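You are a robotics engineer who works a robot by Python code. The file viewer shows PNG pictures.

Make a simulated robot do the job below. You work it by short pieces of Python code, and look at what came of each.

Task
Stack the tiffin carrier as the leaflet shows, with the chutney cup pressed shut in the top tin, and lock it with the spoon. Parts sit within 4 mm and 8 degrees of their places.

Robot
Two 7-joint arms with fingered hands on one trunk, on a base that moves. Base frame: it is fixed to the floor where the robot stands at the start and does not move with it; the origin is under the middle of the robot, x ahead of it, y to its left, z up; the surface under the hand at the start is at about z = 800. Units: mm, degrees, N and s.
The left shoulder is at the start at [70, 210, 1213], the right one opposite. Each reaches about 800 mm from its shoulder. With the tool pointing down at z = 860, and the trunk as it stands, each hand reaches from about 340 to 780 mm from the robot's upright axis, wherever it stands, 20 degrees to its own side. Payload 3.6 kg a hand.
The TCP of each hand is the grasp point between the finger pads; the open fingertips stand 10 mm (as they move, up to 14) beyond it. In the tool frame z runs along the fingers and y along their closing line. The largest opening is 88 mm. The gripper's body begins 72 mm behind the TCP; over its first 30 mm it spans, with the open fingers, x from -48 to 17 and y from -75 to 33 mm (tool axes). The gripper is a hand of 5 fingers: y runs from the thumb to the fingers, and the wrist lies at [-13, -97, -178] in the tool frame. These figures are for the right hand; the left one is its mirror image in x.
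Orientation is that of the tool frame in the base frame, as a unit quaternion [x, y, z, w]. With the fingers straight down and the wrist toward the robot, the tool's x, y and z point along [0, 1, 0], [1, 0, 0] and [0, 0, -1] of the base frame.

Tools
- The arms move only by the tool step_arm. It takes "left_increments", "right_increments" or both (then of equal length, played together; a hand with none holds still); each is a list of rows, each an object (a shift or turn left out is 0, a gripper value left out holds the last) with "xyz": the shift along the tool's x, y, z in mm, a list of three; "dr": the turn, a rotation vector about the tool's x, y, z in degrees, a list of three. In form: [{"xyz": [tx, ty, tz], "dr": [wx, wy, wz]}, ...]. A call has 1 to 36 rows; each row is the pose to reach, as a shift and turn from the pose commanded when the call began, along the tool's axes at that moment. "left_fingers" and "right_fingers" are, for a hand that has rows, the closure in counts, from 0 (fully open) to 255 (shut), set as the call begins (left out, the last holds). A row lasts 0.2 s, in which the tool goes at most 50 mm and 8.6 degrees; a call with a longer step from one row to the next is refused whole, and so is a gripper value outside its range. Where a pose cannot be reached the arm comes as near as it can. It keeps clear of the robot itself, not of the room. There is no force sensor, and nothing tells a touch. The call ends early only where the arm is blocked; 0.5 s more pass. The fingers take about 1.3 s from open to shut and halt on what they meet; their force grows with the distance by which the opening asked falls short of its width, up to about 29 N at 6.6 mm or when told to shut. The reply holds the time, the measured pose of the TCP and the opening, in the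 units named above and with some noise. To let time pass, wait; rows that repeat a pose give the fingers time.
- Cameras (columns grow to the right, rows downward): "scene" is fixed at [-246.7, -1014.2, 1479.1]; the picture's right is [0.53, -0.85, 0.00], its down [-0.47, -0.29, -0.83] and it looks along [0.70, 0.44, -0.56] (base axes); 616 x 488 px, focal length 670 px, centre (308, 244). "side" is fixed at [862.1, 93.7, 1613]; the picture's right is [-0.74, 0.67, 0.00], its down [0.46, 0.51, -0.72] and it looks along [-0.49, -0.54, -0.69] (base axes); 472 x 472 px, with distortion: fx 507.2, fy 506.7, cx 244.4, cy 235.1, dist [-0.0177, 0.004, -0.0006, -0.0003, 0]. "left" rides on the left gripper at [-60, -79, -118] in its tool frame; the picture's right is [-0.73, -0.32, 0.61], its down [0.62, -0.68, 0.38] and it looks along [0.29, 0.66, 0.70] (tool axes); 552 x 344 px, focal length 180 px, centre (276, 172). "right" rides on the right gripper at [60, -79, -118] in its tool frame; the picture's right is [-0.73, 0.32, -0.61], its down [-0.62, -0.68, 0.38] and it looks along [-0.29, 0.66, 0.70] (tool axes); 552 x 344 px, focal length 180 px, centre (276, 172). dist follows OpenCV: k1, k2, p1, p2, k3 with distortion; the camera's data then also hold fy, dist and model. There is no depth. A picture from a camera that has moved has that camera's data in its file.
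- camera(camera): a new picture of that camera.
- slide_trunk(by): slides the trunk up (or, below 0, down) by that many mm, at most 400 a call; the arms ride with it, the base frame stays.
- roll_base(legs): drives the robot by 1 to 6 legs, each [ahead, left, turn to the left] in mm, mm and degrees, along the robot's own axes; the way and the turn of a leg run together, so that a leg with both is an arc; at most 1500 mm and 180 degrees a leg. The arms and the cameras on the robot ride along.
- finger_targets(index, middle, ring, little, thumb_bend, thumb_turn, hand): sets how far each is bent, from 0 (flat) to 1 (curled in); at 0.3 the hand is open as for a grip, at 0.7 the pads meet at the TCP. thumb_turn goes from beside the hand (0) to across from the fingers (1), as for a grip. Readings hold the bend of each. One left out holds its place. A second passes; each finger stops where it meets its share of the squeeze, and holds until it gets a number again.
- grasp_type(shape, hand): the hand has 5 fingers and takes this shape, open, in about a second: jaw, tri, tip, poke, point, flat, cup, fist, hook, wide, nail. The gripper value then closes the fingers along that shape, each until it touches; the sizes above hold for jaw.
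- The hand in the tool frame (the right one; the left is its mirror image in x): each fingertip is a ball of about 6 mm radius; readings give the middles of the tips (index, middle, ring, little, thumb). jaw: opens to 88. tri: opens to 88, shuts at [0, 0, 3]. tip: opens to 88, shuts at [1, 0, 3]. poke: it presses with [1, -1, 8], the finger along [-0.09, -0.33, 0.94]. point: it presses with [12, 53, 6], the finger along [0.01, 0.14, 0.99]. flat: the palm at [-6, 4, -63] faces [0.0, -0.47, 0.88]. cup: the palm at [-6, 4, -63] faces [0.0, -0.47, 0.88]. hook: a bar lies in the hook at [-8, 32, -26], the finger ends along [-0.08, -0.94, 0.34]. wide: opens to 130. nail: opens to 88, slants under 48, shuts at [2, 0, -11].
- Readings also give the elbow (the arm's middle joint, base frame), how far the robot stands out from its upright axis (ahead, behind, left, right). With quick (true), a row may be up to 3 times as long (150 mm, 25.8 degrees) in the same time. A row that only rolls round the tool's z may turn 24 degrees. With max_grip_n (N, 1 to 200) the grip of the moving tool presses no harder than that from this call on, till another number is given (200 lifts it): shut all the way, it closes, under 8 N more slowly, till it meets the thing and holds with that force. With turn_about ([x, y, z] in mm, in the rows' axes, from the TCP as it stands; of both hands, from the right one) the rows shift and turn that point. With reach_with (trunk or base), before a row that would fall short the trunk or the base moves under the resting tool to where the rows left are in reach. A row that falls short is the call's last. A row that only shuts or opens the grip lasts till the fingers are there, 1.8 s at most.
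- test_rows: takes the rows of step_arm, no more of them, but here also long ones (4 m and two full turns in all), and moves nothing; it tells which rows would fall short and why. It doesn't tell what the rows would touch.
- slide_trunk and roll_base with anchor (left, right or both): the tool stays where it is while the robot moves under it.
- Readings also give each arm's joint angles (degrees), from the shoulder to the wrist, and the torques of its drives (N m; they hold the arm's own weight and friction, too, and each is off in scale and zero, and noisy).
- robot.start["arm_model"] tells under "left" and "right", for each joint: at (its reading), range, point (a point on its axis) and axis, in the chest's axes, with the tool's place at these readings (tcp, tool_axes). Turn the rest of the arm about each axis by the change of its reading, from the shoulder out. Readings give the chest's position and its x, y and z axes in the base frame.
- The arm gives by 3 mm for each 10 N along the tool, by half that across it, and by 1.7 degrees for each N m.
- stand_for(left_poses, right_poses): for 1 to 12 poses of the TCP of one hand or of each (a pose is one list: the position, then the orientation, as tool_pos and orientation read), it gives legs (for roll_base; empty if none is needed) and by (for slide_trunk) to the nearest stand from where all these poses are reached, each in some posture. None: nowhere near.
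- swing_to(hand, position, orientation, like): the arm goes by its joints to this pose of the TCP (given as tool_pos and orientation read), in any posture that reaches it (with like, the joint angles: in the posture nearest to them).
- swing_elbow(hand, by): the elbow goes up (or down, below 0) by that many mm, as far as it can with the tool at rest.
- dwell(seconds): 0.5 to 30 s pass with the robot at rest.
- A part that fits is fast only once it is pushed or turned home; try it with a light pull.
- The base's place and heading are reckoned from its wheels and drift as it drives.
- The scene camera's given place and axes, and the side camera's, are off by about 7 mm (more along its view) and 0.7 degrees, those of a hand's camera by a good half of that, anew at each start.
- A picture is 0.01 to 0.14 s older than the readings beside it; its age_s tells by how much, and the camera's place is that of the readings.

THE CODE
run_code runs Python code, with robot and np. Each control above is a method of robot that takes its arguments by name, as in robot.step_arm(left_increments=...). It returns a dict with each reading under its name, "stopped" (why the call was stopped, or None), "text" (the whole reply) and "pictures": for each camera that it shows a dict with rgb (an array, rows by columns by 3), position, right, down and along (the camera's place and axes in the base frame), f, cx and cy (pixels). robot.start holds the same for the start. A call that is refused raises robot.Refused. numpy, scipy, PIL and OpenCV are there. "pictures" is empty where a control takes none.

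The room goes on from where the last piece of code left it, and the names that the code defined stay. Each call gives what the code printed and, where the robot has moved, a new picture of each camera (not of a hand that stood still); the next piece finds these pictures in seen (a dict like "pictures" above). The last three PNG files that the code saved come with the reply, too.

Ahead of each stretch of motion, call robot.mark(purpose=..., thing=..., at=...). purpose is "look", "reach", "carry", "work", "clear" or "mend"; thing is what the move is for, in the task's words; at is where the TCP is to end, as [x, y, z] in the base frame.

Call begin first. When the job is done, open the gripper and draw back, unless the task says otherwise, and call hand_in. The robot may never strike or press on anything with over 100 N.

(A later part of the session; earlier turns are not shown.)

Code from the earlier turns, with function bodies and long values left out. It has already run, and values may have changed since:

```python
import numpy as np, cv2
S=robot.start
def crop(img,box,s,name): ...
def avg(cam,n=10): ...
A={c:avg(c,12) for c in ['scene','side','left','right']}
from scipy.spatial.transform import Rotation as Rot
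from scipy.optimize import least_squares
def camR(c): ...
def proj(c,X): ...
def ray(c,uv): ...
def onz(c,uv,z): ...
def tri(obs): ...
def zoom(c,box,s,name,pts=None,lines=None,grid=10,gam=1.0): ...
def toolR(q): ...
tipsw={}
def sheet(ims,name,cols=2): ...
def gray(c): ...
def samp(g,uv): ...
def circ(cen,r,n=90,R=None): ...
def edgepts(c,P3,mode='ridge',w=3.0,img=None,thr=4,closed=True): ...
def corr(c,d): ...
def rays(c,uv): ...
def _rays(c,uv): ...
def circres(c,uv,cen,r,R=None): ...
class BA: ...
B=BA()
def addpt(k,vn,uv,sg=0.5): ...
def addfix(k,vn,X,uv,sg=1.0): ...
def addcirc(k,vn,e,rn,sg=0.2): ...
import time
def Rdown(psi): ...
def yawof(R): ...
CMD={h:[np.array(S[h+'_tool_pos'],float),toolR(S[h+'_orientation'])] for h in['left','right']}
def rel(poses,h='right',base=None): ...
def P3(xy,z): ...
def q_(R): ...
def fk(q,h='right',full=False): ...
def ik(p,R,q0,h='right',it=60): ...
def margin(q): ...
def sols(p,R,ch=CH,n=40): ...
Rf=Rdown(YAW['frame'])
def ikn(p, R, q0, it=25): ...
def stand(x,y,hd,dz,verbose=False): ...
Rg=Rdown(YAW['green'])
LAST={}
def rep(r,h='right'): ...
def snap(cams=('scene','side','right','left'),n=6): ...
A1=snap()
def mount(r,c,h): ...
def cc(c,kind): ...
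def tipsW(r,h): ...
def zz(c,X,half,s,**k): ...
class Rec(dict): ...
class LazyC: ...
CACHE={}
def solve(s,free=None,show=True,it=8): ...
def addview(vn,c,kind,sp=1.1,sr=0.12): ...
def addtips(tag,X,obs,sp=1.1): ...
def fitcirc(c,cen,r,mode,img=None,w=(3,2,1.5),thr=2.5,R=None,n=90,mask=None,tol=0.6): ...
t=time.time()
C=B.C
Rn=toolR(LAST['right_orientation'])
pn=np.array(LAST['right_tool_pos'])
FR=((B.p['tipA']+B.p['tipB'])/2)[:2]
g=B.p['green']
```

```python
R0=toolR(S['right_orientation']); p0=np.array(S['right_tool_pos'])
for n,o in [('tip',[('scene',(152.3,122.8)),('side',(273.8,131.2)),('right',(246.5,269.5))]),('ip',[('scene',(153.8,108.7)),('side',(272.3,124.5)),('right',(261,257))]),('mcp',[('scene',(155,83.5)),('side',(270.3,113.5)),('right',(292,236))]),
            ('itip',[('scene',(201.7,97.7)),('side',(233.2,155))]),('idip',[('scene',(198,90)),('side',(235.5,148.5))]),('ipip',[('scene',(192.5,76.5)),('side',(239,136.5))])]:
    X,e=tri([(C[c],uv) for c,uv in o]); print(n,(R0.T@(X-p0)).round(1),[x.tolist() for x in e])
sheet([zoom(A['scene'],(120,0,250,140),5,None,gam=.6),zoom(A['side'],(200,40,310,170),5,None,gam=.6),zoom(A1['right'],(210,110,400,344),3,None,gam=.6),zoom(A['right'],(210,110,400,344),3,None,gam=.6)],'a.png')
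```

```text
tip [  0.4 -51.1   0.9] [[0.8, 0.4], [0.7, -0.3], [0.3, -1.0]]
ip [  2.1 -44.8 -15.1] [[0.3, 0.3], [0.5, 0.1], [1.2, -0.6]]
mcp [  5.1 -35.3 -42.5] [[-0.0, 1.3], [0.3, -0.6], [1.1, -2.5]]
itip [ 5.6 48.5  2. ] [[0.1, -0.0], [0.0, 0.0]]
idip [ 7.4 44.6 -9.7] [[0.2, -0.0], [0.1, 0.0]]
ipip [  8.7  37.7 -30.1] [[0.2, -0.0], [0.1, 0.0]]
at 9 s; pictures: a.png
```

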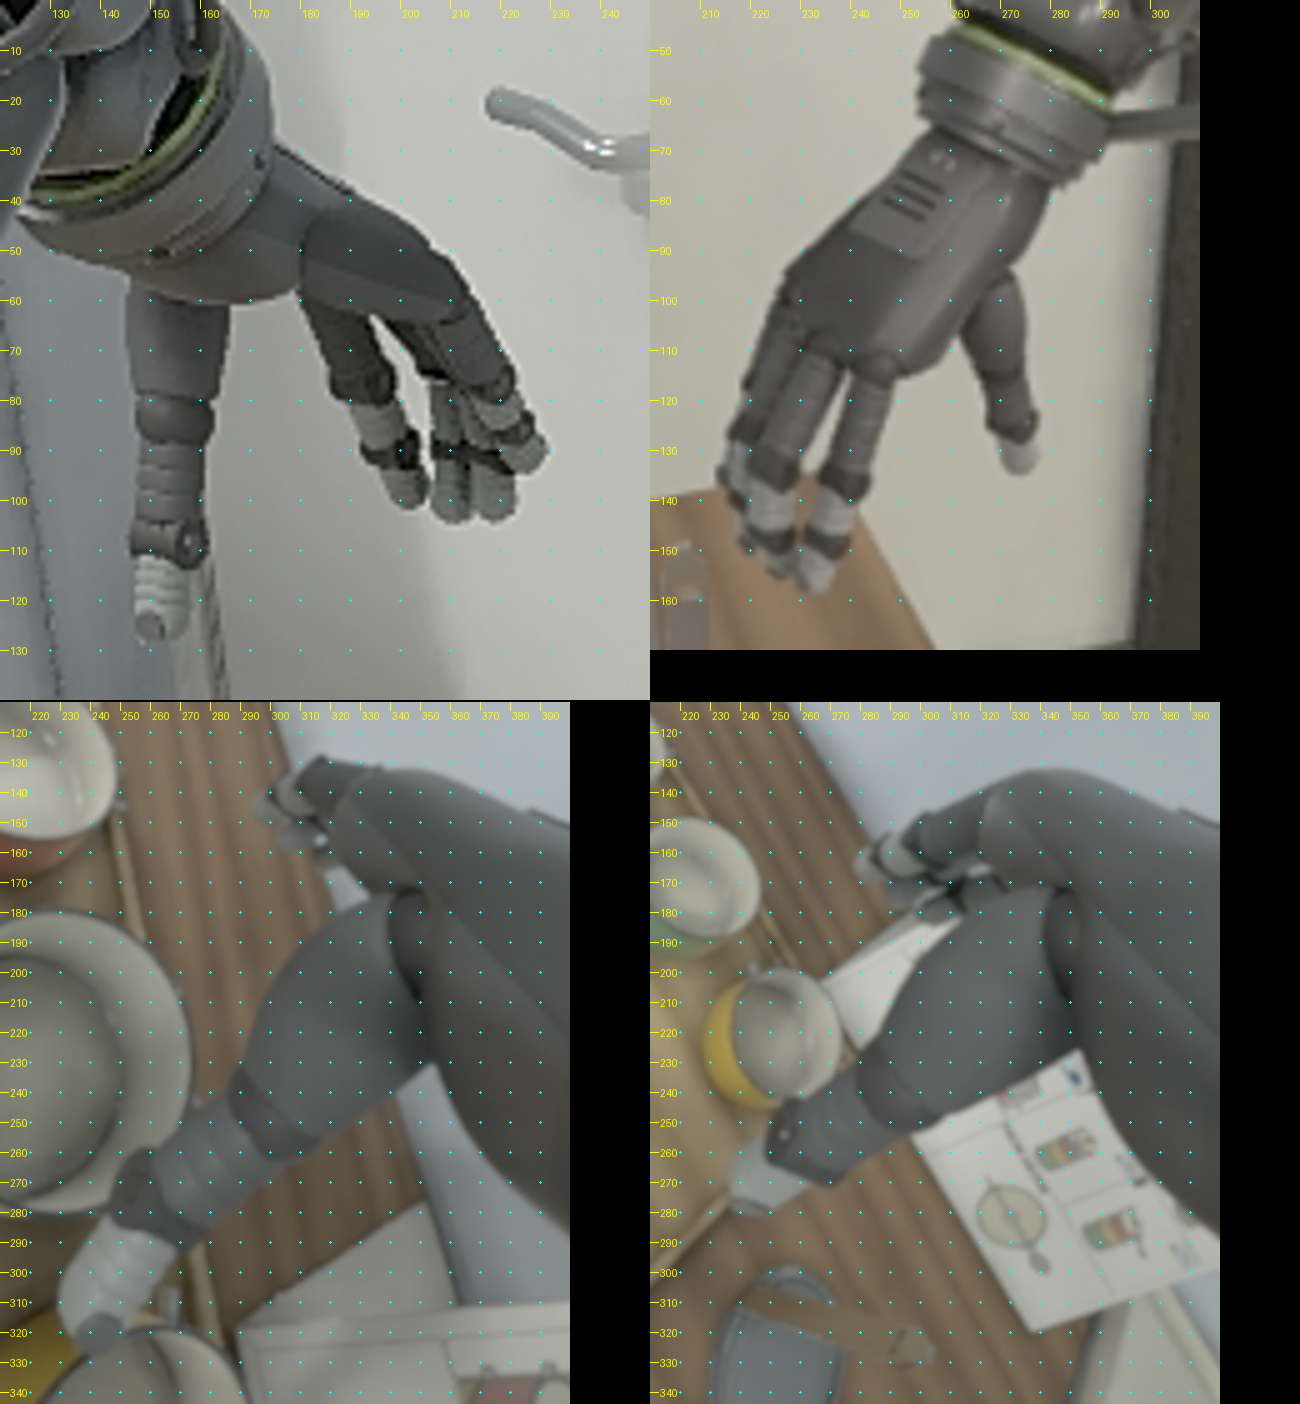

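```python
def path(wps,h='right',vmax=38,wmax=7,acc=11,blend=40,vend=None):
    """wps: list of (p,R[,vmax on the leg]); corners rounded; returns poses, one per row"""
    p0,R0=CMD[h]; Ps=[np.array(p0,float)]+[np.array(w[0],float) for w in wps]; Rs=[R0]+[w[1] for w in wps]; vs=[w[2] if len(w)>2 else vmax for w in wps]
    X=np.array([np.r_[p,np.degrees(Rot.from_matrix(R@R0.T).as_rotvec())*(vmax/wmax)] for p,R in zip(Ps,Rs)])
    nrm=lambda d:np.maximum(np.linalg.norm(d[...,:3],axis=-1),np.linalg.norm(d[...,3:],axis=-1))
    Ls=nrm(np.diff(X,axis=0)); pts=[];vv=[]; cur=X[0]
    for i in range(len(Ls)):
        b=0 if i==len(Ls)-1 else min(blend,Ls[i]*0.45,Ls[i+1]*0.45)
        a=X[i+1]-(X[i+1]-X[i])/Ls[i]*b
        for s in np.linspace(0,1,80,endpoint=False): pts.append(cur+(a-cur)*s); vv.append(vs[i])
        cur=a
        if b>0:
            e=X[i+1]+(X[i+2]-X[i+1])/Ls[i+1]*b
            for s in np.linspace(0,1,30,endpoint=False): pts.append((1-s)**2*a+2*s*(1-s)*X[i+1]+s*s*e); vv.append(vs[i]*(1-s)+vs[i+1]*s)
            cur=e
    pts.append(X[-1]); vv.append(0); pts=np.array(pts); v=np.array(vv,float); v[0]=0; ds=np.maximum(nrm(np.diff(pts,axis=0)),1e-9)
    for i in range(1,len(v)): v[i]=min(v[i],np.sqrt(v[i-1]**2+2*acc*ds[i-1]))
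    for i in range(len(v)-2,-1,-1): v[i]=min(v[i],np.sqrt(v[i+1]**2+2*acc*ds[i]))
    T=np.r_[0,np.cumsum(2*ds/np.maximum(v[1:]+v[:-1],1e-9))]; n=max(1,int(np.ceil(T[-1]))); o=[]
    for t in np.arange(1,n+1)*T[-1]/n:
        x=np.array([np.interp(t,T,pts[:,j]) for j in range(6)]); o.append((x[:3],Rot.from_rotvec(np.radians(x[3:]*wmax/vmax)).as_matrix()@R0))
    return o
def play(poses,h='right',fingers=None,test=True,**kw):
    rows=rel(poses,h); assert len(rows)<=36,len(rows)
    if test:
        t=robot.test_rows(**{h+'_increments':rows})['text']
        if not t.startswith('every row'): print(t); raise RuntimeError('not in reach')
    a={h+'_increments':rows}; 
    if fingers is not None: a[h+'_fingers']=int(fingers)
    r=robot.step_arm(**a,**kw); CMD[h]=[np.array(poses[-1][0]),poses[-1][1]]
    rep(r,h); print('  rows',len(rows),'cmd',CMD[h][0].round(1),'err',(np.array(r[h+'_tool_pos'])-CMD[h][0]).round(1),'bend',r[h+'_bend'],'tips',r[h+'_fingertips'],'tq',r[h+'_joint torques'])
    if r['stopped']: print(r['text'][:400])
    return r
def go(wps,fingers=None,h='right',kw={},**k): return play(path(wps,h,**k),h,fingers,**kw)
def grip(c,n=1,h='right',**kw): return play([tuple(CMD[h])]*n,h,c,test=False,**kw)
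def tcp_for(cen,R,z,xc=-15.,yc=0.75): return P3(np.array(cen)[:2]-(xc*R[:,0]+yc*R[:,1])[:2],z)
pgr=tcp_for(B.p['green'],Rg,842.5)
robot.mark(purpose='reach',thing='green tin',at=pgr.round(1).tolist())
r=go([(P3(pgr,888),Rg)],fingers=140,vmax=16)
```

```text
t 10.7 stop None pos [532.6, -405.6, 888.0] yaw 25.73 z [-0.002  0.001 -1.   ] gap 61.2 q [48.6, 62.4, -75.2, 88.9, 68.5, -30.5, 4.0]
  rows 6 cmd [ 531.9 -405.3  888. ] err [ 0.7 -0.3  0. ] bend [0.43, 0.43, 0.43, 0.44, 0.42, 0.99] tips [[4.9, 35.4, 3.9], [-8.7, 35.1, 3.9], [-23.7, 36.2, -0.1], [-36.1, 36.9, -11.5], [-0.2, -38.0, 3.2]] tq [8.52, 5.87, 5.57, 1.87, -0.01, 0.53, 0.01]
at 11 s; pictures: scene, right, side
```

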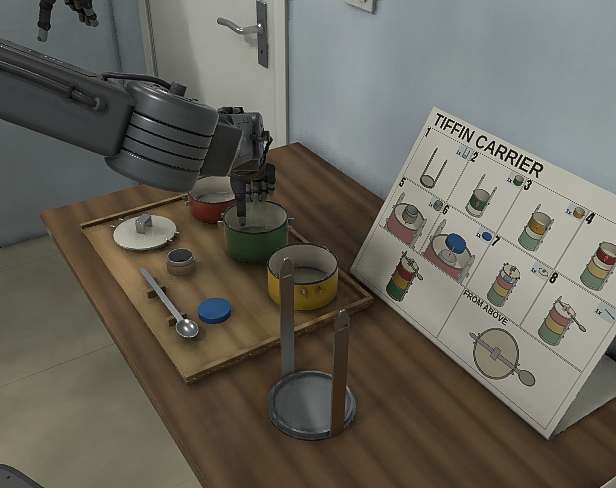

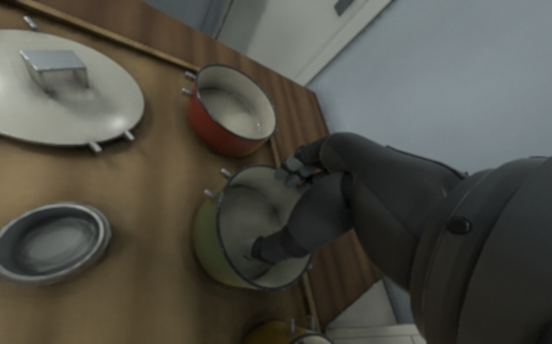

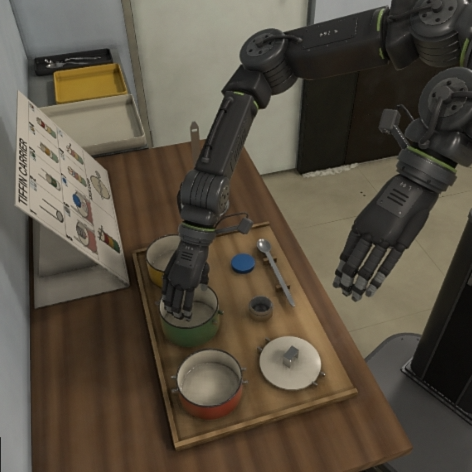

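```python
A2=snap(); R2=dict(LAST)
addview('r2',A2['right'],'right'); c=B.C['r2']
for k in['green','red','lid']:
    if k=='lid': e,p=fitcirc(c,B.p[k],55.3,'in',c['f32'][:,:,2]); rn='rlid'
    elif k=='green': e,p=fitcirc(c,B.p[k],54.4,'ridge',mask=lambda e:(e[:,0]<262)|(e[:,1]>280)); rn='rt'
    else: e,p=fitcirc(c,B.p[k],53,'in'); rn='rt_in2'
    print(k,p.round(1),B.p[k].round(1),len(e)); addcirc(k,'r2',e,rn,0.35)
B.solve(show=['cam','green','tip','v_r'])
pgr=tcp_for(B.p['green'],Rg,842.5)
r=go([(pgr,Rg)],vmax=14)
r=grip(98,3)
```

```text
green [ 540.3 -418.   870.5   54.6] [ 539.1 -418.5  870.5] 26
red [ 600.4 -283.1  854.8   52.6] [ 600.6 -283.7  854.8] 81
lid [ 460.6 -227.7  816.7   55.2] [ 460.3 -228.3  816.7] 58
cam_scene [-2.38  0.19  7.12  0.09 -0.05  0.53] +- [2.4 1.8 3.4 0.1 0.1 0.1]
cam_side [ 2.38 -3.25  7.14 -0.05  0.22 -0.02] +- [1.8 1.6 2.6 0.1 0.1 0.1]
cam_left [-0.89 -1.74 -3.2   0.34 -0.48  0.22] +- [1.6 1.5 1.6 0.2 0.2 0.2]
cam_right [-0.88  0.36  0.89  0.15 -0.14  0.15] +- [1.1 1.1 1.2 0.1 0.1 0.1]
v_right [-0.45 -0.3   1.69  0.15  0.12 -0.  ] +- [1.2 1.2 1.1 0.1 0.1 0.1]
tipB [ 263.09 -740.98 1000.95] +- [1.6 1.6 1.2]
tipA [ 311.46 -634.53 1000.99] +- [1.4 1.4 1.2]
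green [ 539.21 -418.37  870.73] +- [0.9 0.9 1.1]
v_r1 [ 0.22 -0.41 -0.09  0.02  0.03  0.1 ] +- [0.8 0.8 0.8 0.1 0.1 0.1]
v_r2 [-0.28  0.56 -0.22 -0.02 -0.08 -0.07] +- [0.8 0.8 0.8 0.1 0.1 0.1]
cost 119.5 {'pt_T1_side': 2.1}
t 12.4 stop None pos [531.8, -403.4, 843.7] yaw 25.73 z [ 0.003  0.001 -1.   ] gap 56.8 q [45.2, 58.0, -76.1, 81.8, 69.1, -25.4, 0.6]
  rows 5 cmd [ 532.  -405.2  842.5] err [-0.2  1.8  1.2] bend [0.43, 0.44, 0.43, 0.44, 0.45, 0.99] tips [[4.9, 35.4, 3.9], [-8.6, 33.5, 3.2], [-23.7, 36.2, -0.1], [-36.1, 36.9, -11.5], [0.3, -34.0, 1.6]] tq [8.09, 5.12, 4.62, 1.73, 0.0, 0.41, 0.0]
t 13.8 stop None pos [531.8, -403.7, 842.7] yaw 25.58 z [-0.001  0.003 -1.   ] gap 40.3 q [45.2, 58.0, -76.1, 81.7, 69.1, -25.5, 0.6]
  rows 3 cmd [ 532.  -405.2  842.5] err [-0.2  1.5  0.2] bend [0.43, 0.4, 0.34, 0.36, 0.65, 1.0] tips [[4.7, 31.7, 5.5], [-8.5, 38.3, 4.2], [-22.9, 46.5, 0.0], [-34.5, 43.0, -14.1], [0.9, -20.9, 5.0]] tq [9.51, 5.36, 5.17, 1.51, 0.06, 0.44, 0.0]
at 14 s; pictures: scene, right, side
```

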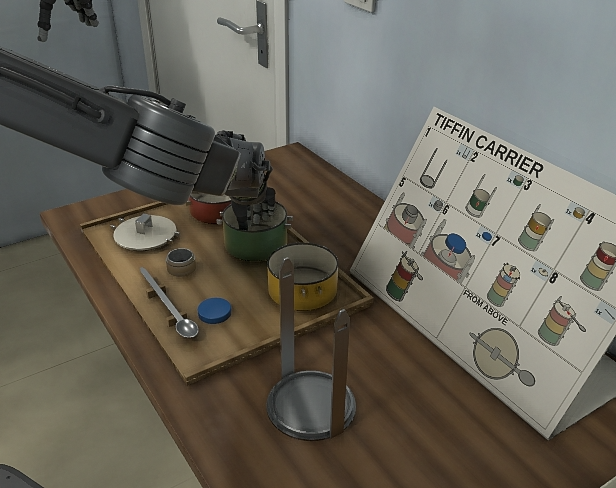

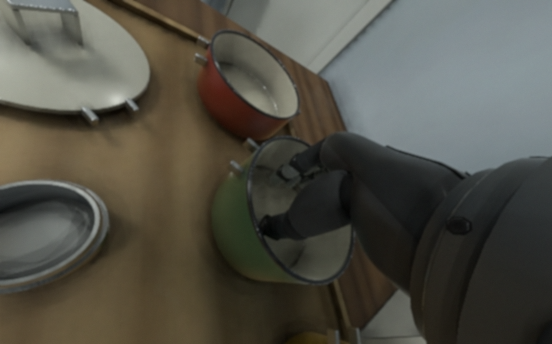

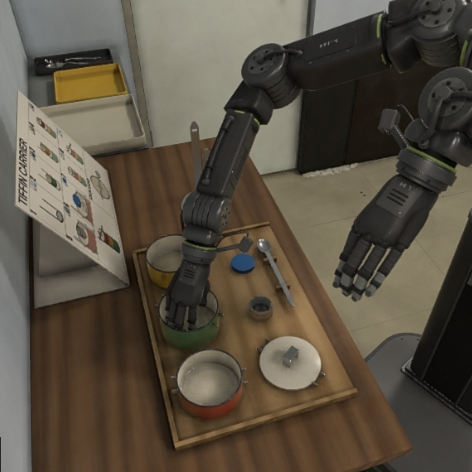

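```python
A3=snap(); R3=dict(LAST); tr=tipsW(LAST,'right')
L=[circ(B.p['green'],54.4)]
def ov(c,box,s,L=[],pts=None,gam=.65,grid=10): return zoom(c,box,s,None,lines=[proj(c,l) for l in L],pts=None if pts is None else proj(c,pts),gam=gam,grid=grid)
c=cc(A3['right'],'right'); ov(c,(190,110,390,310),6,L,tr).save('a.png')
sheet([ov(cc(A3['scene'],'scene'),(210,160,305,270),7,L,tr),ov(cc(A3['side'],'side'),(145,260,235,355),8,L,tr)],'b.png')
ov(cc(A3['left'],'left'),(420,50,552,180),8,L,tr).save('c.png')
```

```text
at 14 s; pictures: a.png, b.png, c.png
```

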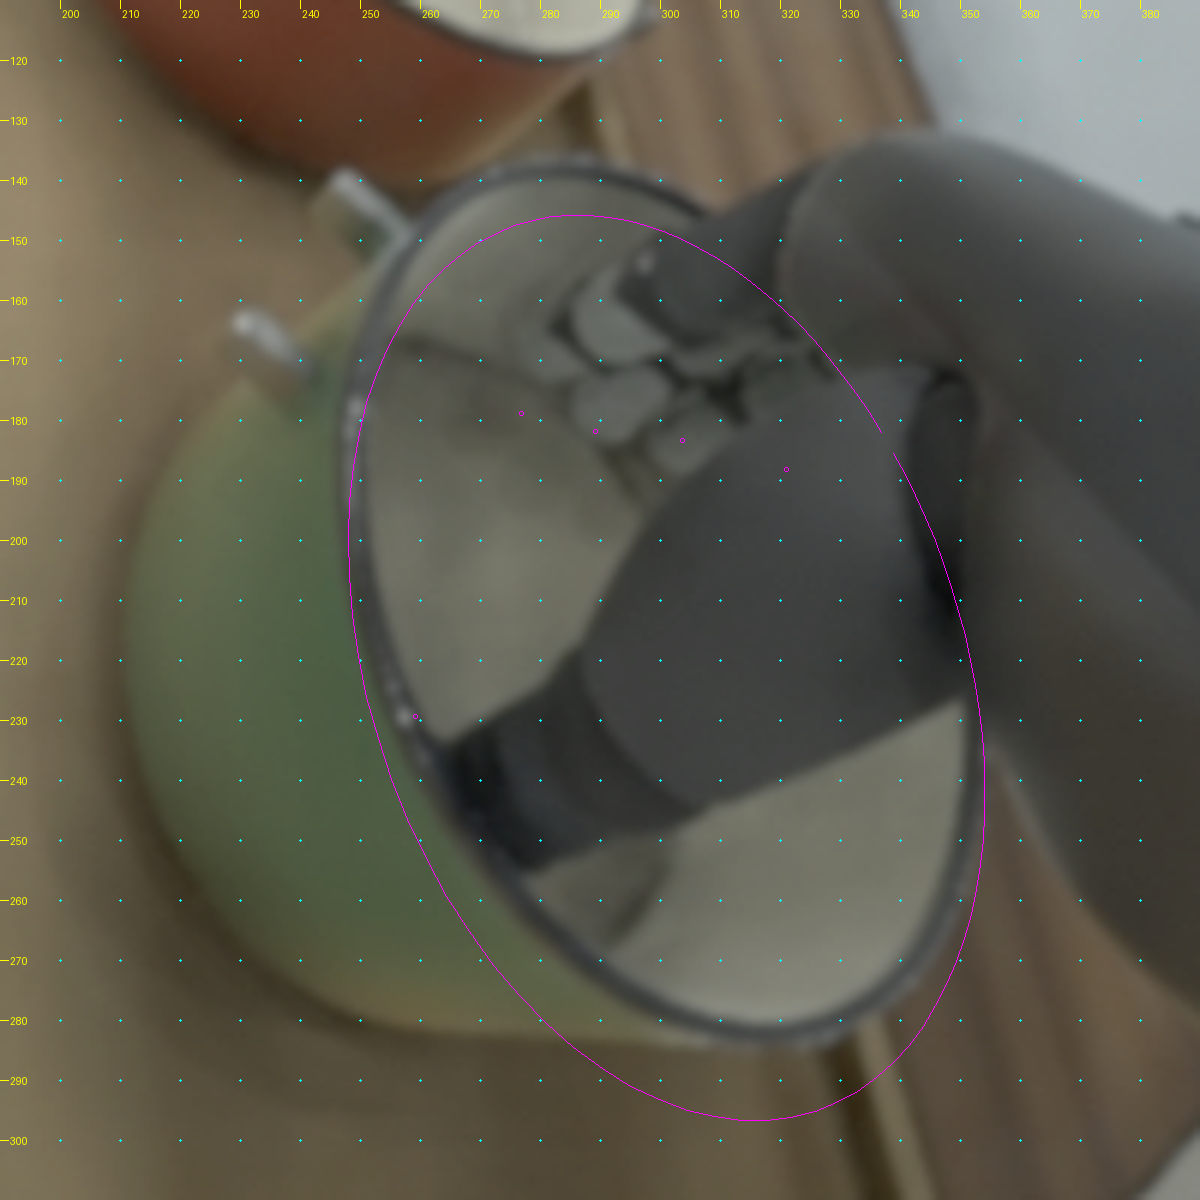

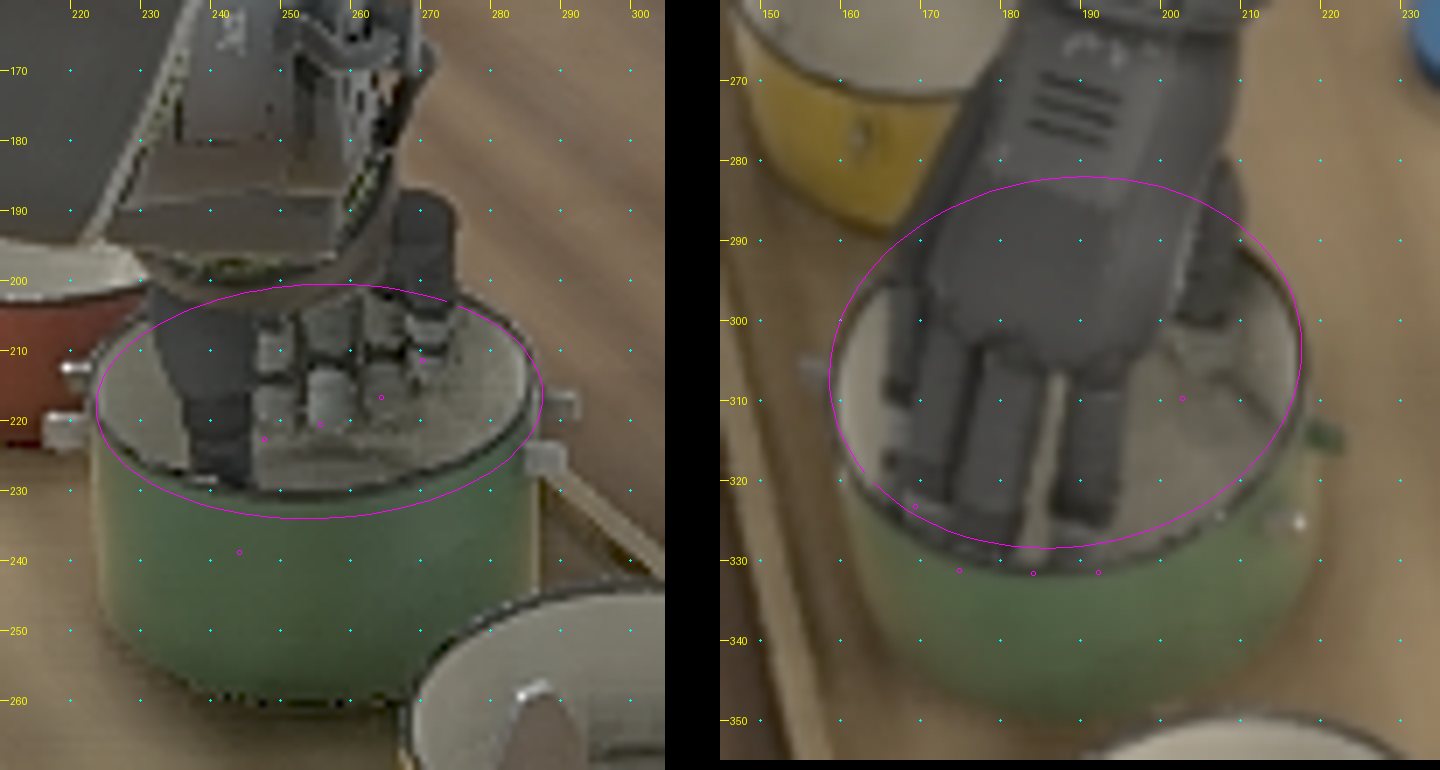

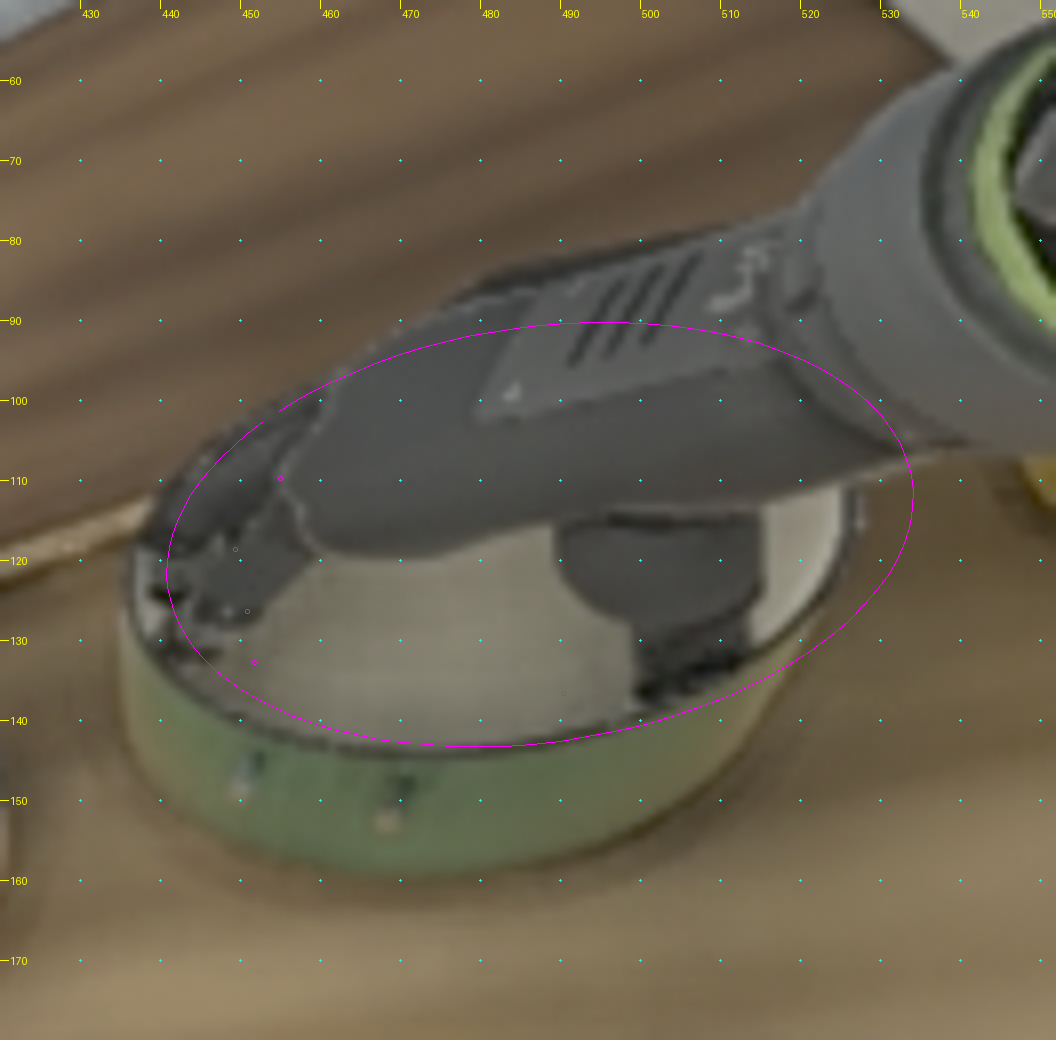

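```python
C=B.C
for k,obs in [('green',[('r1',(249.5,232)),('r1',(215,194)),('r1',(240,265)),('side',(193,301.3)),('side',(213,309)),('side',(170,309)),('l1',(482,110.5)),('l1',(518,126)),('scene',(262,226))]),
              ('yellow',[('side',(177,250.5)),('side',(196,257.5)),('scene',(303,267)),('scene',(322,272.5))]),
              ('red',[('side',(210,362.3)),('side',(238,380)),('side',(184,377)),('r1',(195,108)),('r1',(236,140)),('l1',(395,138)),('scene',(220,192.5))])]:
    for vn,uv in obs:
        zs=np.arange(800,870,1.); rr=np.array([np.linalg.norm(onz(C[vn],uv,z)[:2]-B.p[k][:2]) for z in zs])
        print(k,vn,uv,[int(zs[np.argmin(abs(rr-r0))]) for r0 in (48,50,52.5)])
```

```text
green r1 (249.5, 232) [818, 815, 810]
green r1 (215, 194) [832, 825, 817]
green r1 (240, 265) [836, 829, 821]
green side (193, 301.3) [820, 818, 814]
green side (213, 309) [829, 822, 816]
green side (170, 309) [825, 822, 818]
green l1 (482, 110.5) [823, 820, 817]
green l1 (518, 126) [830, 823, 815]
green scene (262, 226) [822, 820, 819]
yellow side (177, 250.5) [821, 819, 816]
yellow side (196, 257.5) [851, 859, 818]
yellow scene (303, 267) [820, 819, 817]
yellow scene (322, 272.5) [818, 816, 814]
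red side (210, 362.3) [823, 820, 816]
red side (238, 380) [842, 819, 806]
red side (184, 377) [829, 823, 816]
red r1 (195, 108) [823, 820, 817]
red r1 (236, 140) [822, 819, 815]
red l1 (395, 138) [824, 821, 816]
red scene (220, 192.5) [820, 819, 817]
at 14 s; pictures: none, as the robot has not moved
```

```python
def Rtin(a): return Rot.from_rotvec(np.radians([a[0],a[1],0])).as_matrix()
def fitrim(views,cen,r=54.4,mode='ridge',ws=(6,3,1.5,1.2),tilt=(0,0),thr=2.5,tiltsg=10,show=True):
    x=np.r_[cen,tilt].astype(float)
    for w in ws:
        E=[edgepts(c,circ(x[:3],r,120,Rtin(x[3:])),mode,w=w,thr=thr) for c in views]
        f=least_squares(lambda x:np.concatenate([circres(c,e,x[:3],r,Rtin(x[3:])) for c,e in zip(views,E) if len(e)>1]+[x[3:]/tiltsg]),x,loss='cauchy',f_scale=0.35); x=f.x
    E=[e[np.abs(circres(c,e,x[:3],r,Rtin(x[3:])))<0.7] if len(e)>1 else e for c,e in zip(views,E)]
    if show: print('rim',x.round(2),[len(e) for e in E])
    return x,E
vs=[cc(A3['scene'],'scene'),cc(A3['side'],'side'),cc(A3['right'],'right'),cc(A3['left'],'left')]
x,E=fitrim(vs,B.p['green']+7*Rg[:,1])
print('shift in tool axes',Rg.T@(x[:3]-B.p['green']))
d=tr-x[:3]; print(np.hypot(d[:,0],d[:,1]).round(1),d[:,2].round(1))
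L=[circ(x[:3],54.4,90,Rtin(x[3:]))]
sheet([ov(vs[2],(220,120,370,300),4,L,tr),ov(vs[0],(210,180,305,270),7,L,tr),ov(vs[1],(145,260,235,355),7,L,tr),ov(vs[3],(420,70,552,180),5,L,tr)],'a.png')
print(LAST['text'])
```

```text
rim [ 543.55 -412.42  871.12   -0.58    0.88] [91, 67, 60, 64]
shift in tool axes [ 3.4682471   6.49930665 -0.39352399]
[30.5 31.8 40.9 42.1 31. ] [-33.9 -32.6 -28.5 -14.4 -33.4]
time: 13.8
left_tool_pos: [462.4, -123.5, 1159.2]
left_orientation: [0.706, 0.708, 0.0, -0.001]
left_finger_gap: 87.8
left_shape: jaw
left_bend: [0.3, 0.3, 0.3, 0.3, 0.3, 0.97]
left_fingertips: [[-4.8, 49.8, 1.0], [9.2, 50.0, 2.4], [22.4, 49.3, -0.5], [36.2, 47.1, -16.0], [0.3, -49.8, 0.7]]
left_joint angles: [112.3, 15.5, -102.7, 113.6, 70.1, -81.0, 101.3]
left_joint torques: [12.36, 1.54, 5.58, -2.11, -0.51, -0.15, 0.23]
left_elbow: [354.1, 175.6, 1403.1]
right_tool_pos: [531.8, -403.7, 842.7]
right_orientation: [0.533, 0.846, 0.001, -0.001]
right_finger_gap: 40.3
right_shape: wide
right_bend: [0.43, 0.4, 0.34, 0.36, 0.65, 1.0]
right_fingertips: [[4.7, 31.7, 5.5], [-8.5, 38.3, 4.2], [-22.9, 46.5, 0.0], [-34.5, 43.0, -14.1], [0.9, -20.9, 5.0]]
right_joint angles: [45.2, 58.0, -76.1, 81.7, 69.1, -25.5, 0.6]
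right_joint torques: [9.51, 5.36, 5.17, 1.51, 0.06, 0.44, 0.0]
right_elbow: [205.3, -541.2, 1166.6]
right joints allow a turn about the tool's z of: [0.0, 0.0]
trunk travel left (down, up): [-827.0, 113.0]
robot x, y, heading: [-0.0, -90.7, 0.3]
stands out: [597.0, 267.0, 323.0, 524.0]
chest position: [2.8, -90.9, 1292.4]
chest axes: [[1.0, 0.0016, -0.0029], [-0.0016, 1.0, 0.0014], [0.0029, -0.0014, 1.0]]
at 14 s; pictures: a.png
```

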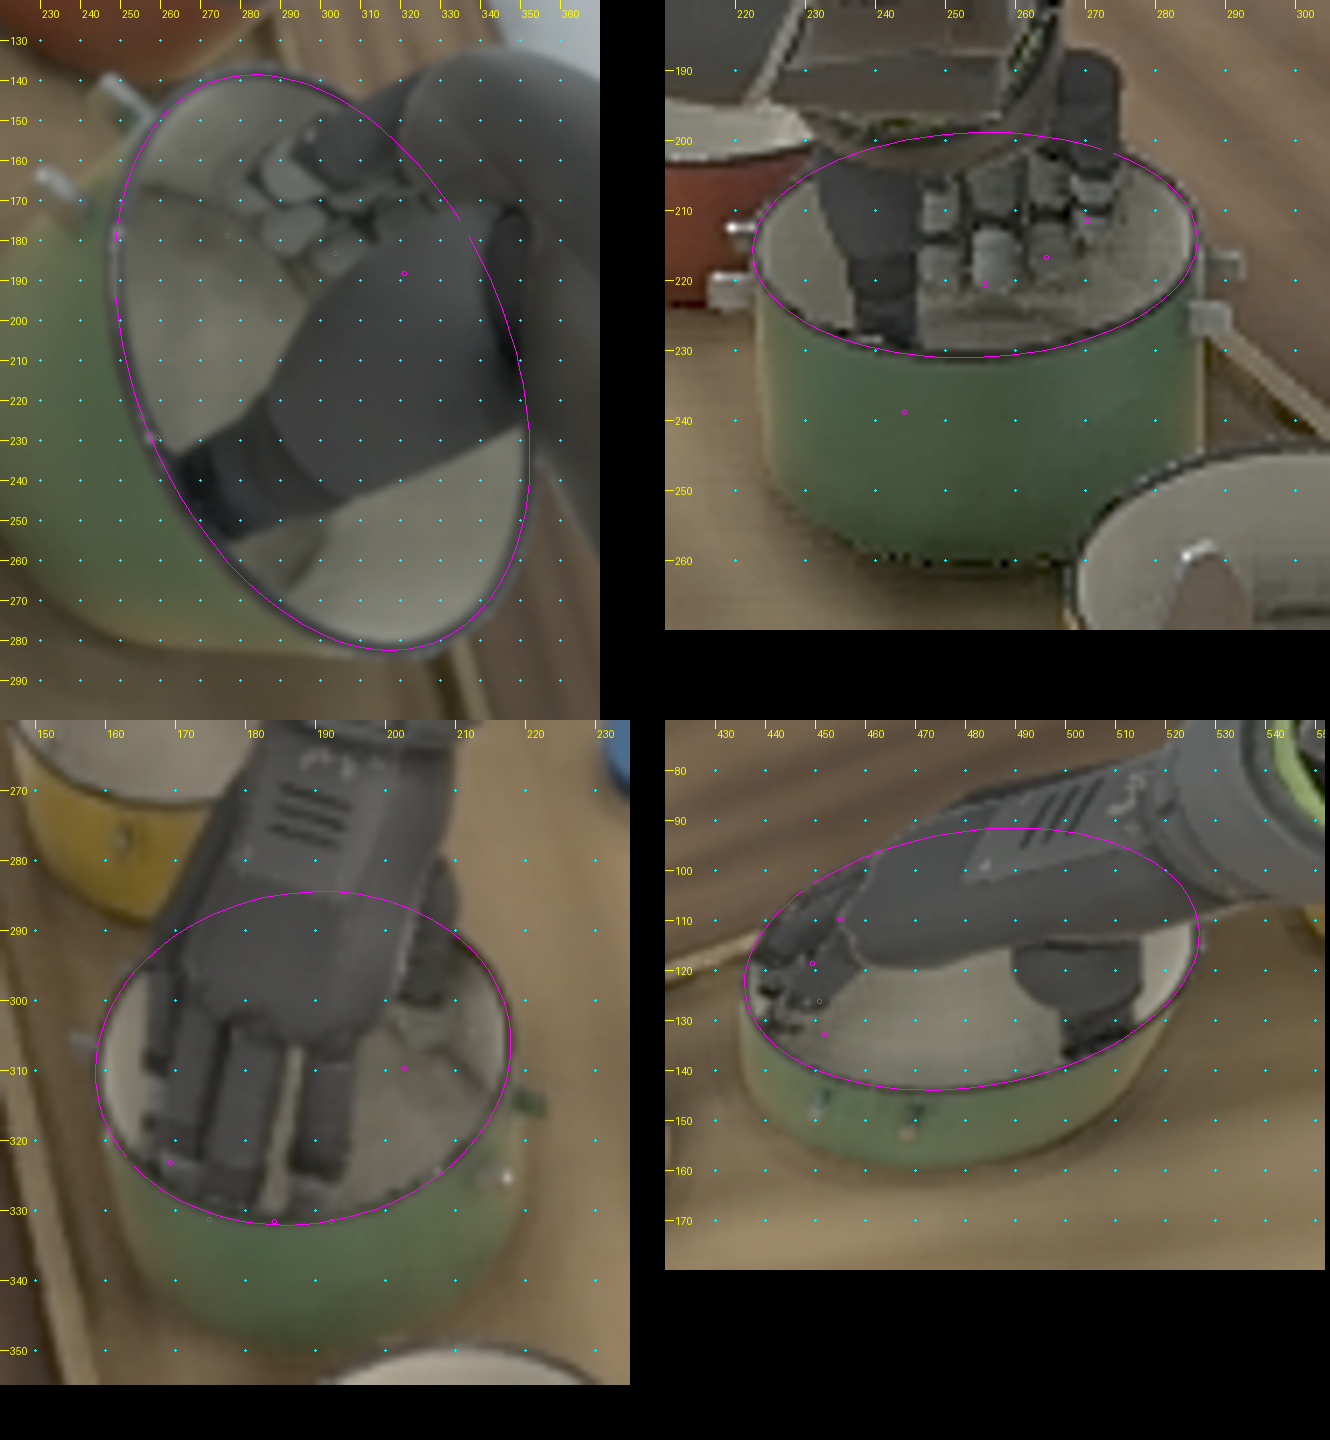

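```python
gcen=x[:3].copy()
pgr=tcp_for(gcen,Rg,850.5)
robot.mark(purpose='mend',thing='green tin',at=pgr.round(1).tolist())
r=go([(P3(CMD['right'][0],849),Rg),(pgr,Rg)],fingers=145,vmax=5,blend=2)
```

```text
t 15.4 stop None pos [536.8, -399.7, 850.5] yaw 25.58 z [-0.001  0.003 -1.   ] gap 56.2 q [45.9, 57.8, -75.6, 82.5, 68.1, -27.0, 1.9]
  rows 4 cmd [ 536.3 -399.2  850.5] err [ 0.5 -0.5  0. ] bend [0.44, 0.45, 0.45, 0.45, 0.44, 0.99] tips [[5.3, 34.2, 2.5], [-9.3, 33.6, 3.0], [-23.3, 34.2, -0.7], [-35.8, 35.7, -10.2], [0.4, -35.5, 2.9]] tq [9.69, 5.2, 5.5, 2.02, -0.02, 0.56, 0.01]
at 15 s; pictures: scene, right, side
```

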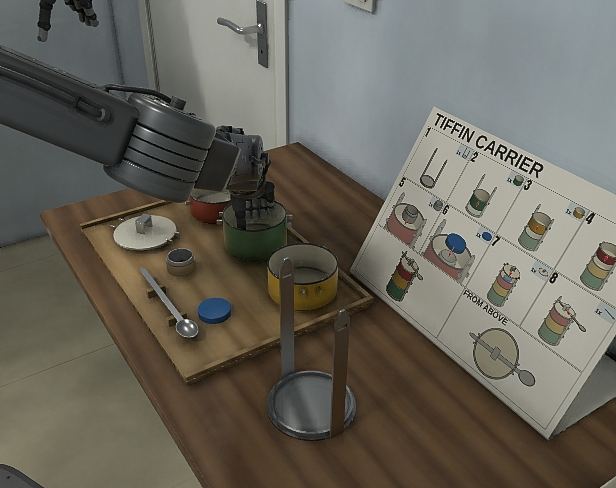

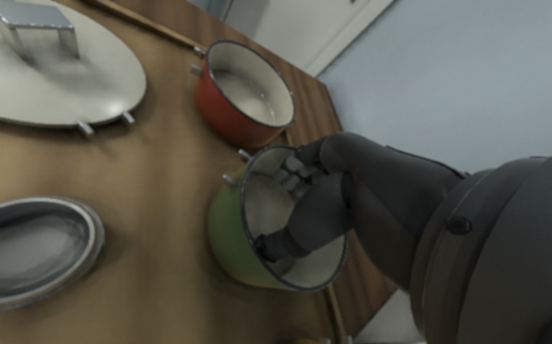

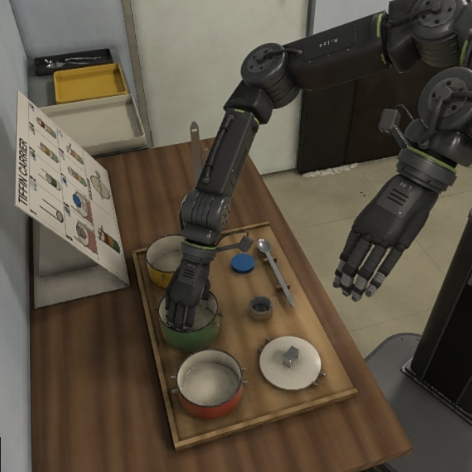

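```python
def views(Ax): return [cc(Ax[k],k) for k in Ax]
A4=snap(); x,E=fitrim(views(A4),gcen,ws=(4,2,1.5,1.2))
print('tin in tool',Rg.T@(x[:3]-CMD['right'][0]))
robot.mark(purpose='reach',thing='green tin',at=pgr.round(1).tolist())
r=grip(98,2)
A5=snap(); x,E=fitrim(views(A5),x[:3],ws=(4,2,1.5,1.2))
print('tin in tool',Rg.T@(x[:3]-CMD['right'][0]))
d=tipsW(LAST,'right')-x[:3]; print(np.hypot(d[:,0],d[:,1]).round(1),d[:,2].round(1))
```

```text
rim [ 545.15 -411.15  871.05    0.35   -0.25] [80, 76, 49, 64]
tin in tool [-14.55626676   2.74027395 -20.54876634]
t 16.9 stop None pos [536.9, -399.4, 850.4] yaw 25.58 z [ 0.     0.004 -1.   ] gap 78.9 q [45.9, 57.8, -75.7, 82.5, 68.2, -26.9, 1.8]
  rows 2 cmd [ 536.3 -399.2  850.5] err [ 0.6 -0.2 -0.1] bend [0.33, 0.35, 0.34, 0.35, 0.34, 1.0] tips [[5.4, 46.7, 2.7], [-9.4, 43.9, 4.4], [-23.0, 46.6, 0.6], [-36.5, 43.4, -13.6], [-1.0, -39.0, 4.1]] tq [9.58, 6.09, 5.53, 1.62, 0.1, 0.55, -0.07]
rim [ 546.41 -406.69  871.27    0.01   -0.49] [78, 73, 44, 64]
tin in tool [-11.08353559   5.81440286 -20.76690503]
[44.3 38.5 43.  45.9 45.5] [-23.4 -25.2 -21.4  -7.3 -25.1]
at 17 s; pictures: scene, right, side
```

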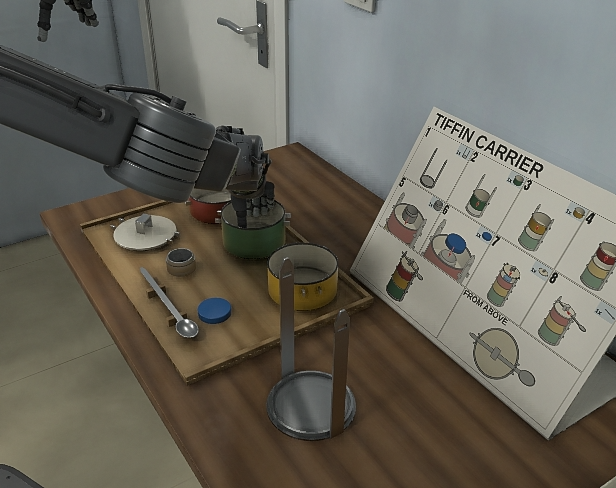

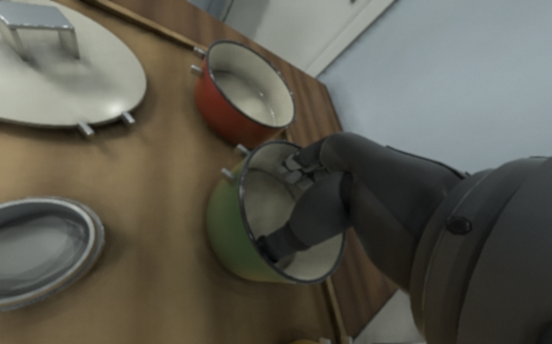

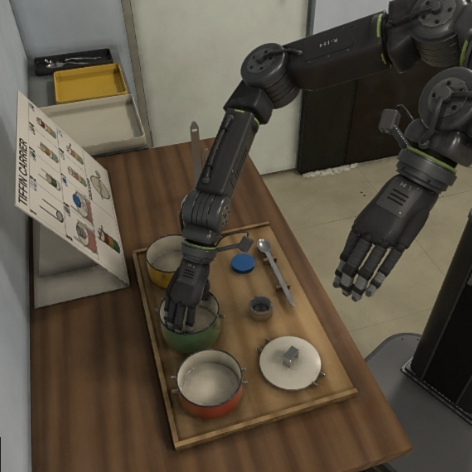

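```python
robot.mark(purpose='carry',thing='green tin',at=tcp_for(FR,Rf,857).round(1).tolist())
r=go([(P3(CMD['right'][0],870.5),Rg)],vmax=7,acc=4)
A6=snap(); x6,E=fitrim(views(A6),x[:3]+[0,0,20],ws=(5,2,1.5,1.2))
print('tin in tool',Rg.T@(x6[:3]-CMD['right'][0]))
```

```text
t 18.5 stop None pos [536.7, -398.2, 871.9] yaw 25.58 z [-0.001  0.003 -1.   ] gap 78.3 q [46.9, 59.8, -74.7, 86.1, 67.2, -29.3, 3.9]
  rows 5 cmd [ 536.3 -399.2  870.5] err [0.4 1.  1.4] bend [0.34, 0.35, 0.35, 0.33, 0.35, 0.98] tips [[4.4, 43.3, 4.6], [-9.4, 43.9, 4.4], [-22.6, 44.7, 1.4], [-36.2, 46.4, -14.9], [0.2, -43.7, 3.5]] tq [9.04, 6.2, 5.39, 1.95, 0.06, 0.46, -0.02]
rim [ 543.6  -403.02  889.16   -7.75   -7.48] [37, 34, 12, 31]
tin in tool [ -6.55564545   4.87985632 -18.66073362]
at 19 s; pictures: scene, right, side
```

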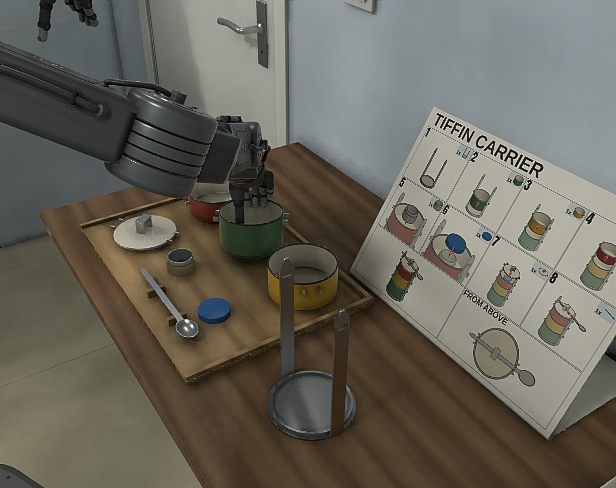

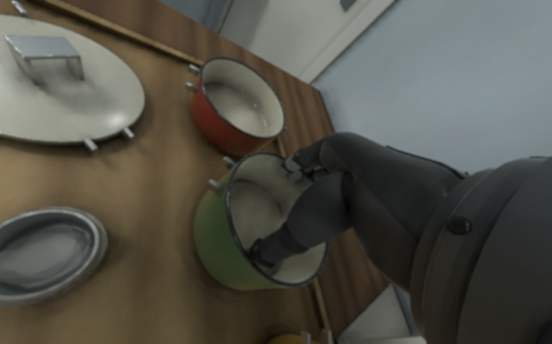

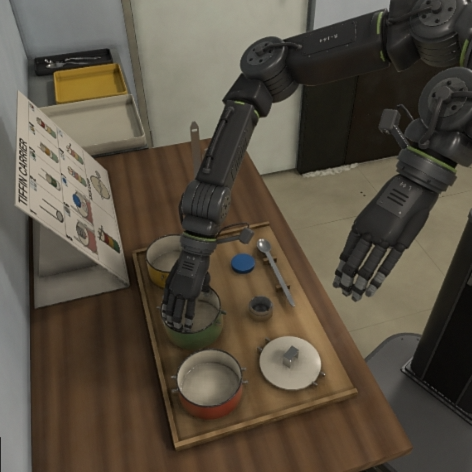

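```python
def fitbest(vs,cen,dzs=(0,),**k):
    best=None
    for dz in dzs:
        x,E=fitrim(vs,np.array(cen)+[0,0,dz],show=False,**k); n=sum(len(e) for e in E)
        if best is None or n>best[0]: best=(n,x,E)
    print('rim',best[1].round(2),[len(e) for e in best[2]]); return best[1],best[2]
x6,E=fitbest(views(A6),x[:3],dzs=(0,4,8,12,16),ws=(5,2,1.5,1.2))
tr=tipsW(LAST,'right'); d=tr-x6[:3]; print(np.hypot(d[:,0],d[:,1]).round(1),d[:,2].round(1))
vs=views(A6); L=[circ(x6[:3],54.4,90,Rtin(x6[3:]))]
sheet([ov(vs[2],(185,130,345,300),4,L,tr),ov(vs[0],(205,180,300,270),7,L,tr),ov(vs[1],(150,265,240,360),7,L,tr),ov(vs[3],(420,70,552,180),5,L,tr)],'a.png')
```

```text
rim [ 542.64 -406.38  875.84   -2.24    4.94] [84, 72, 44, 61]
[43.9 42.1 44.7 51.7 46.6] [-8.5 -8.3 -5.4 10.9 -7.5]
at 19 s; pictures: a.png
```

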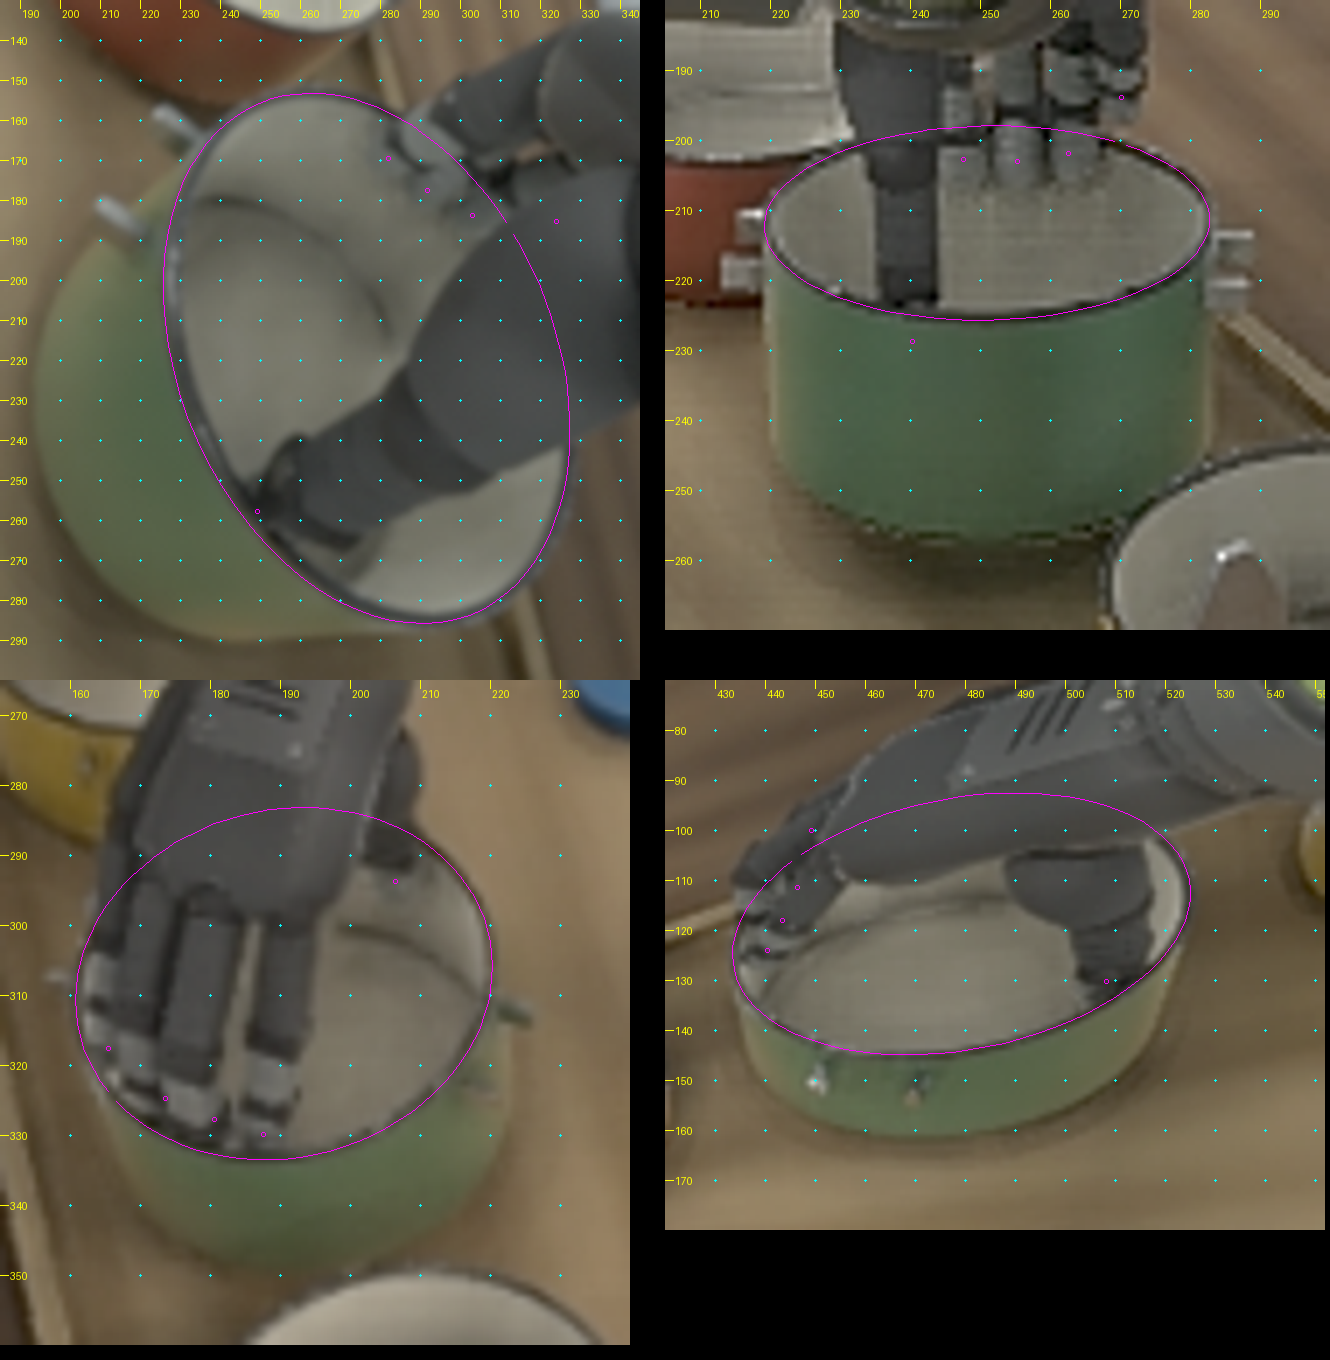

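```python
robot.mark(purpose='mend',thing='green tin',at=P3(CMD['right'][0],850).round(1).tolist())
r=go([(P3(CMD['right'][0],861),Rg)],vmax=5,acc=4)
r=go([(P3(CMD['right'][0],850),Rg)],fingers=122,vmax=4,acc=3)
A7=snap(); x7,E=fitbest(views(A7),P3(x6,871),ws=(5,2,1.5,1.2))
print('tin in tool',Rg.T@(x7[:3]-CMD['right'][0]))
```

```text
t 20.0 stop None pos [536.2, -399.7, 868.4] yaw 25.74 z [ 0.021  0.003 -1.   ] gap 78.2 q [46.2, 59.5, -74.6, 85.2, 67.0, -27.6, 3.3]
  rows 4 cmd [ 536.3 -399.2  861. ] err [-0.1 -0.5  7.4] bend [0.34, 0.34, 0.34, 0.33, 0.35, 1.0] tips [[4.8, 43.0, 3.9], [-8.7, 44.7, 3.6], [-22.3, 45.6, -0.4], [-36.2, 46.4, -14.9], [0.4, -42.9, 2.7]] tq [4.19, 4.11, 1.05, -0.42, -0.04, -0.87, -0.05]
t 21.6 stop None pos [540.2, -400.1, 857.3] yaw 25.75 z [ 0.036  0.001 -0.999] gap 68.6 q [45.3, 58.3, -74.6, 83.5, 65.8, -26.0, 3.3]
  rows 5 cmd [ 536.3 -399.2  850. ] err [ 3.9 -0.9  7.3] bend [0.39, 0.39, 0.39, 0.32, 0.39, 1.0] tips [[4.2, 39.9, 3.7], [-8.5, 40.7, 3.5], [-22.3, 39.8, -0.5], [-36.7, 46.5, -15.4], [-0.8, -36.0, 2.9]] tq [0.74, 4.41, -1.27, 1.09, 0.68, -2.15, 0.29]
rim [ 549.66 -409.    876.32    0.03    7.41] [88, 76, 48, 51]
tin in tool [-14.57809705   7.73659253 -26.32030482]
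at 22 s; pictures: scene, right, side
```

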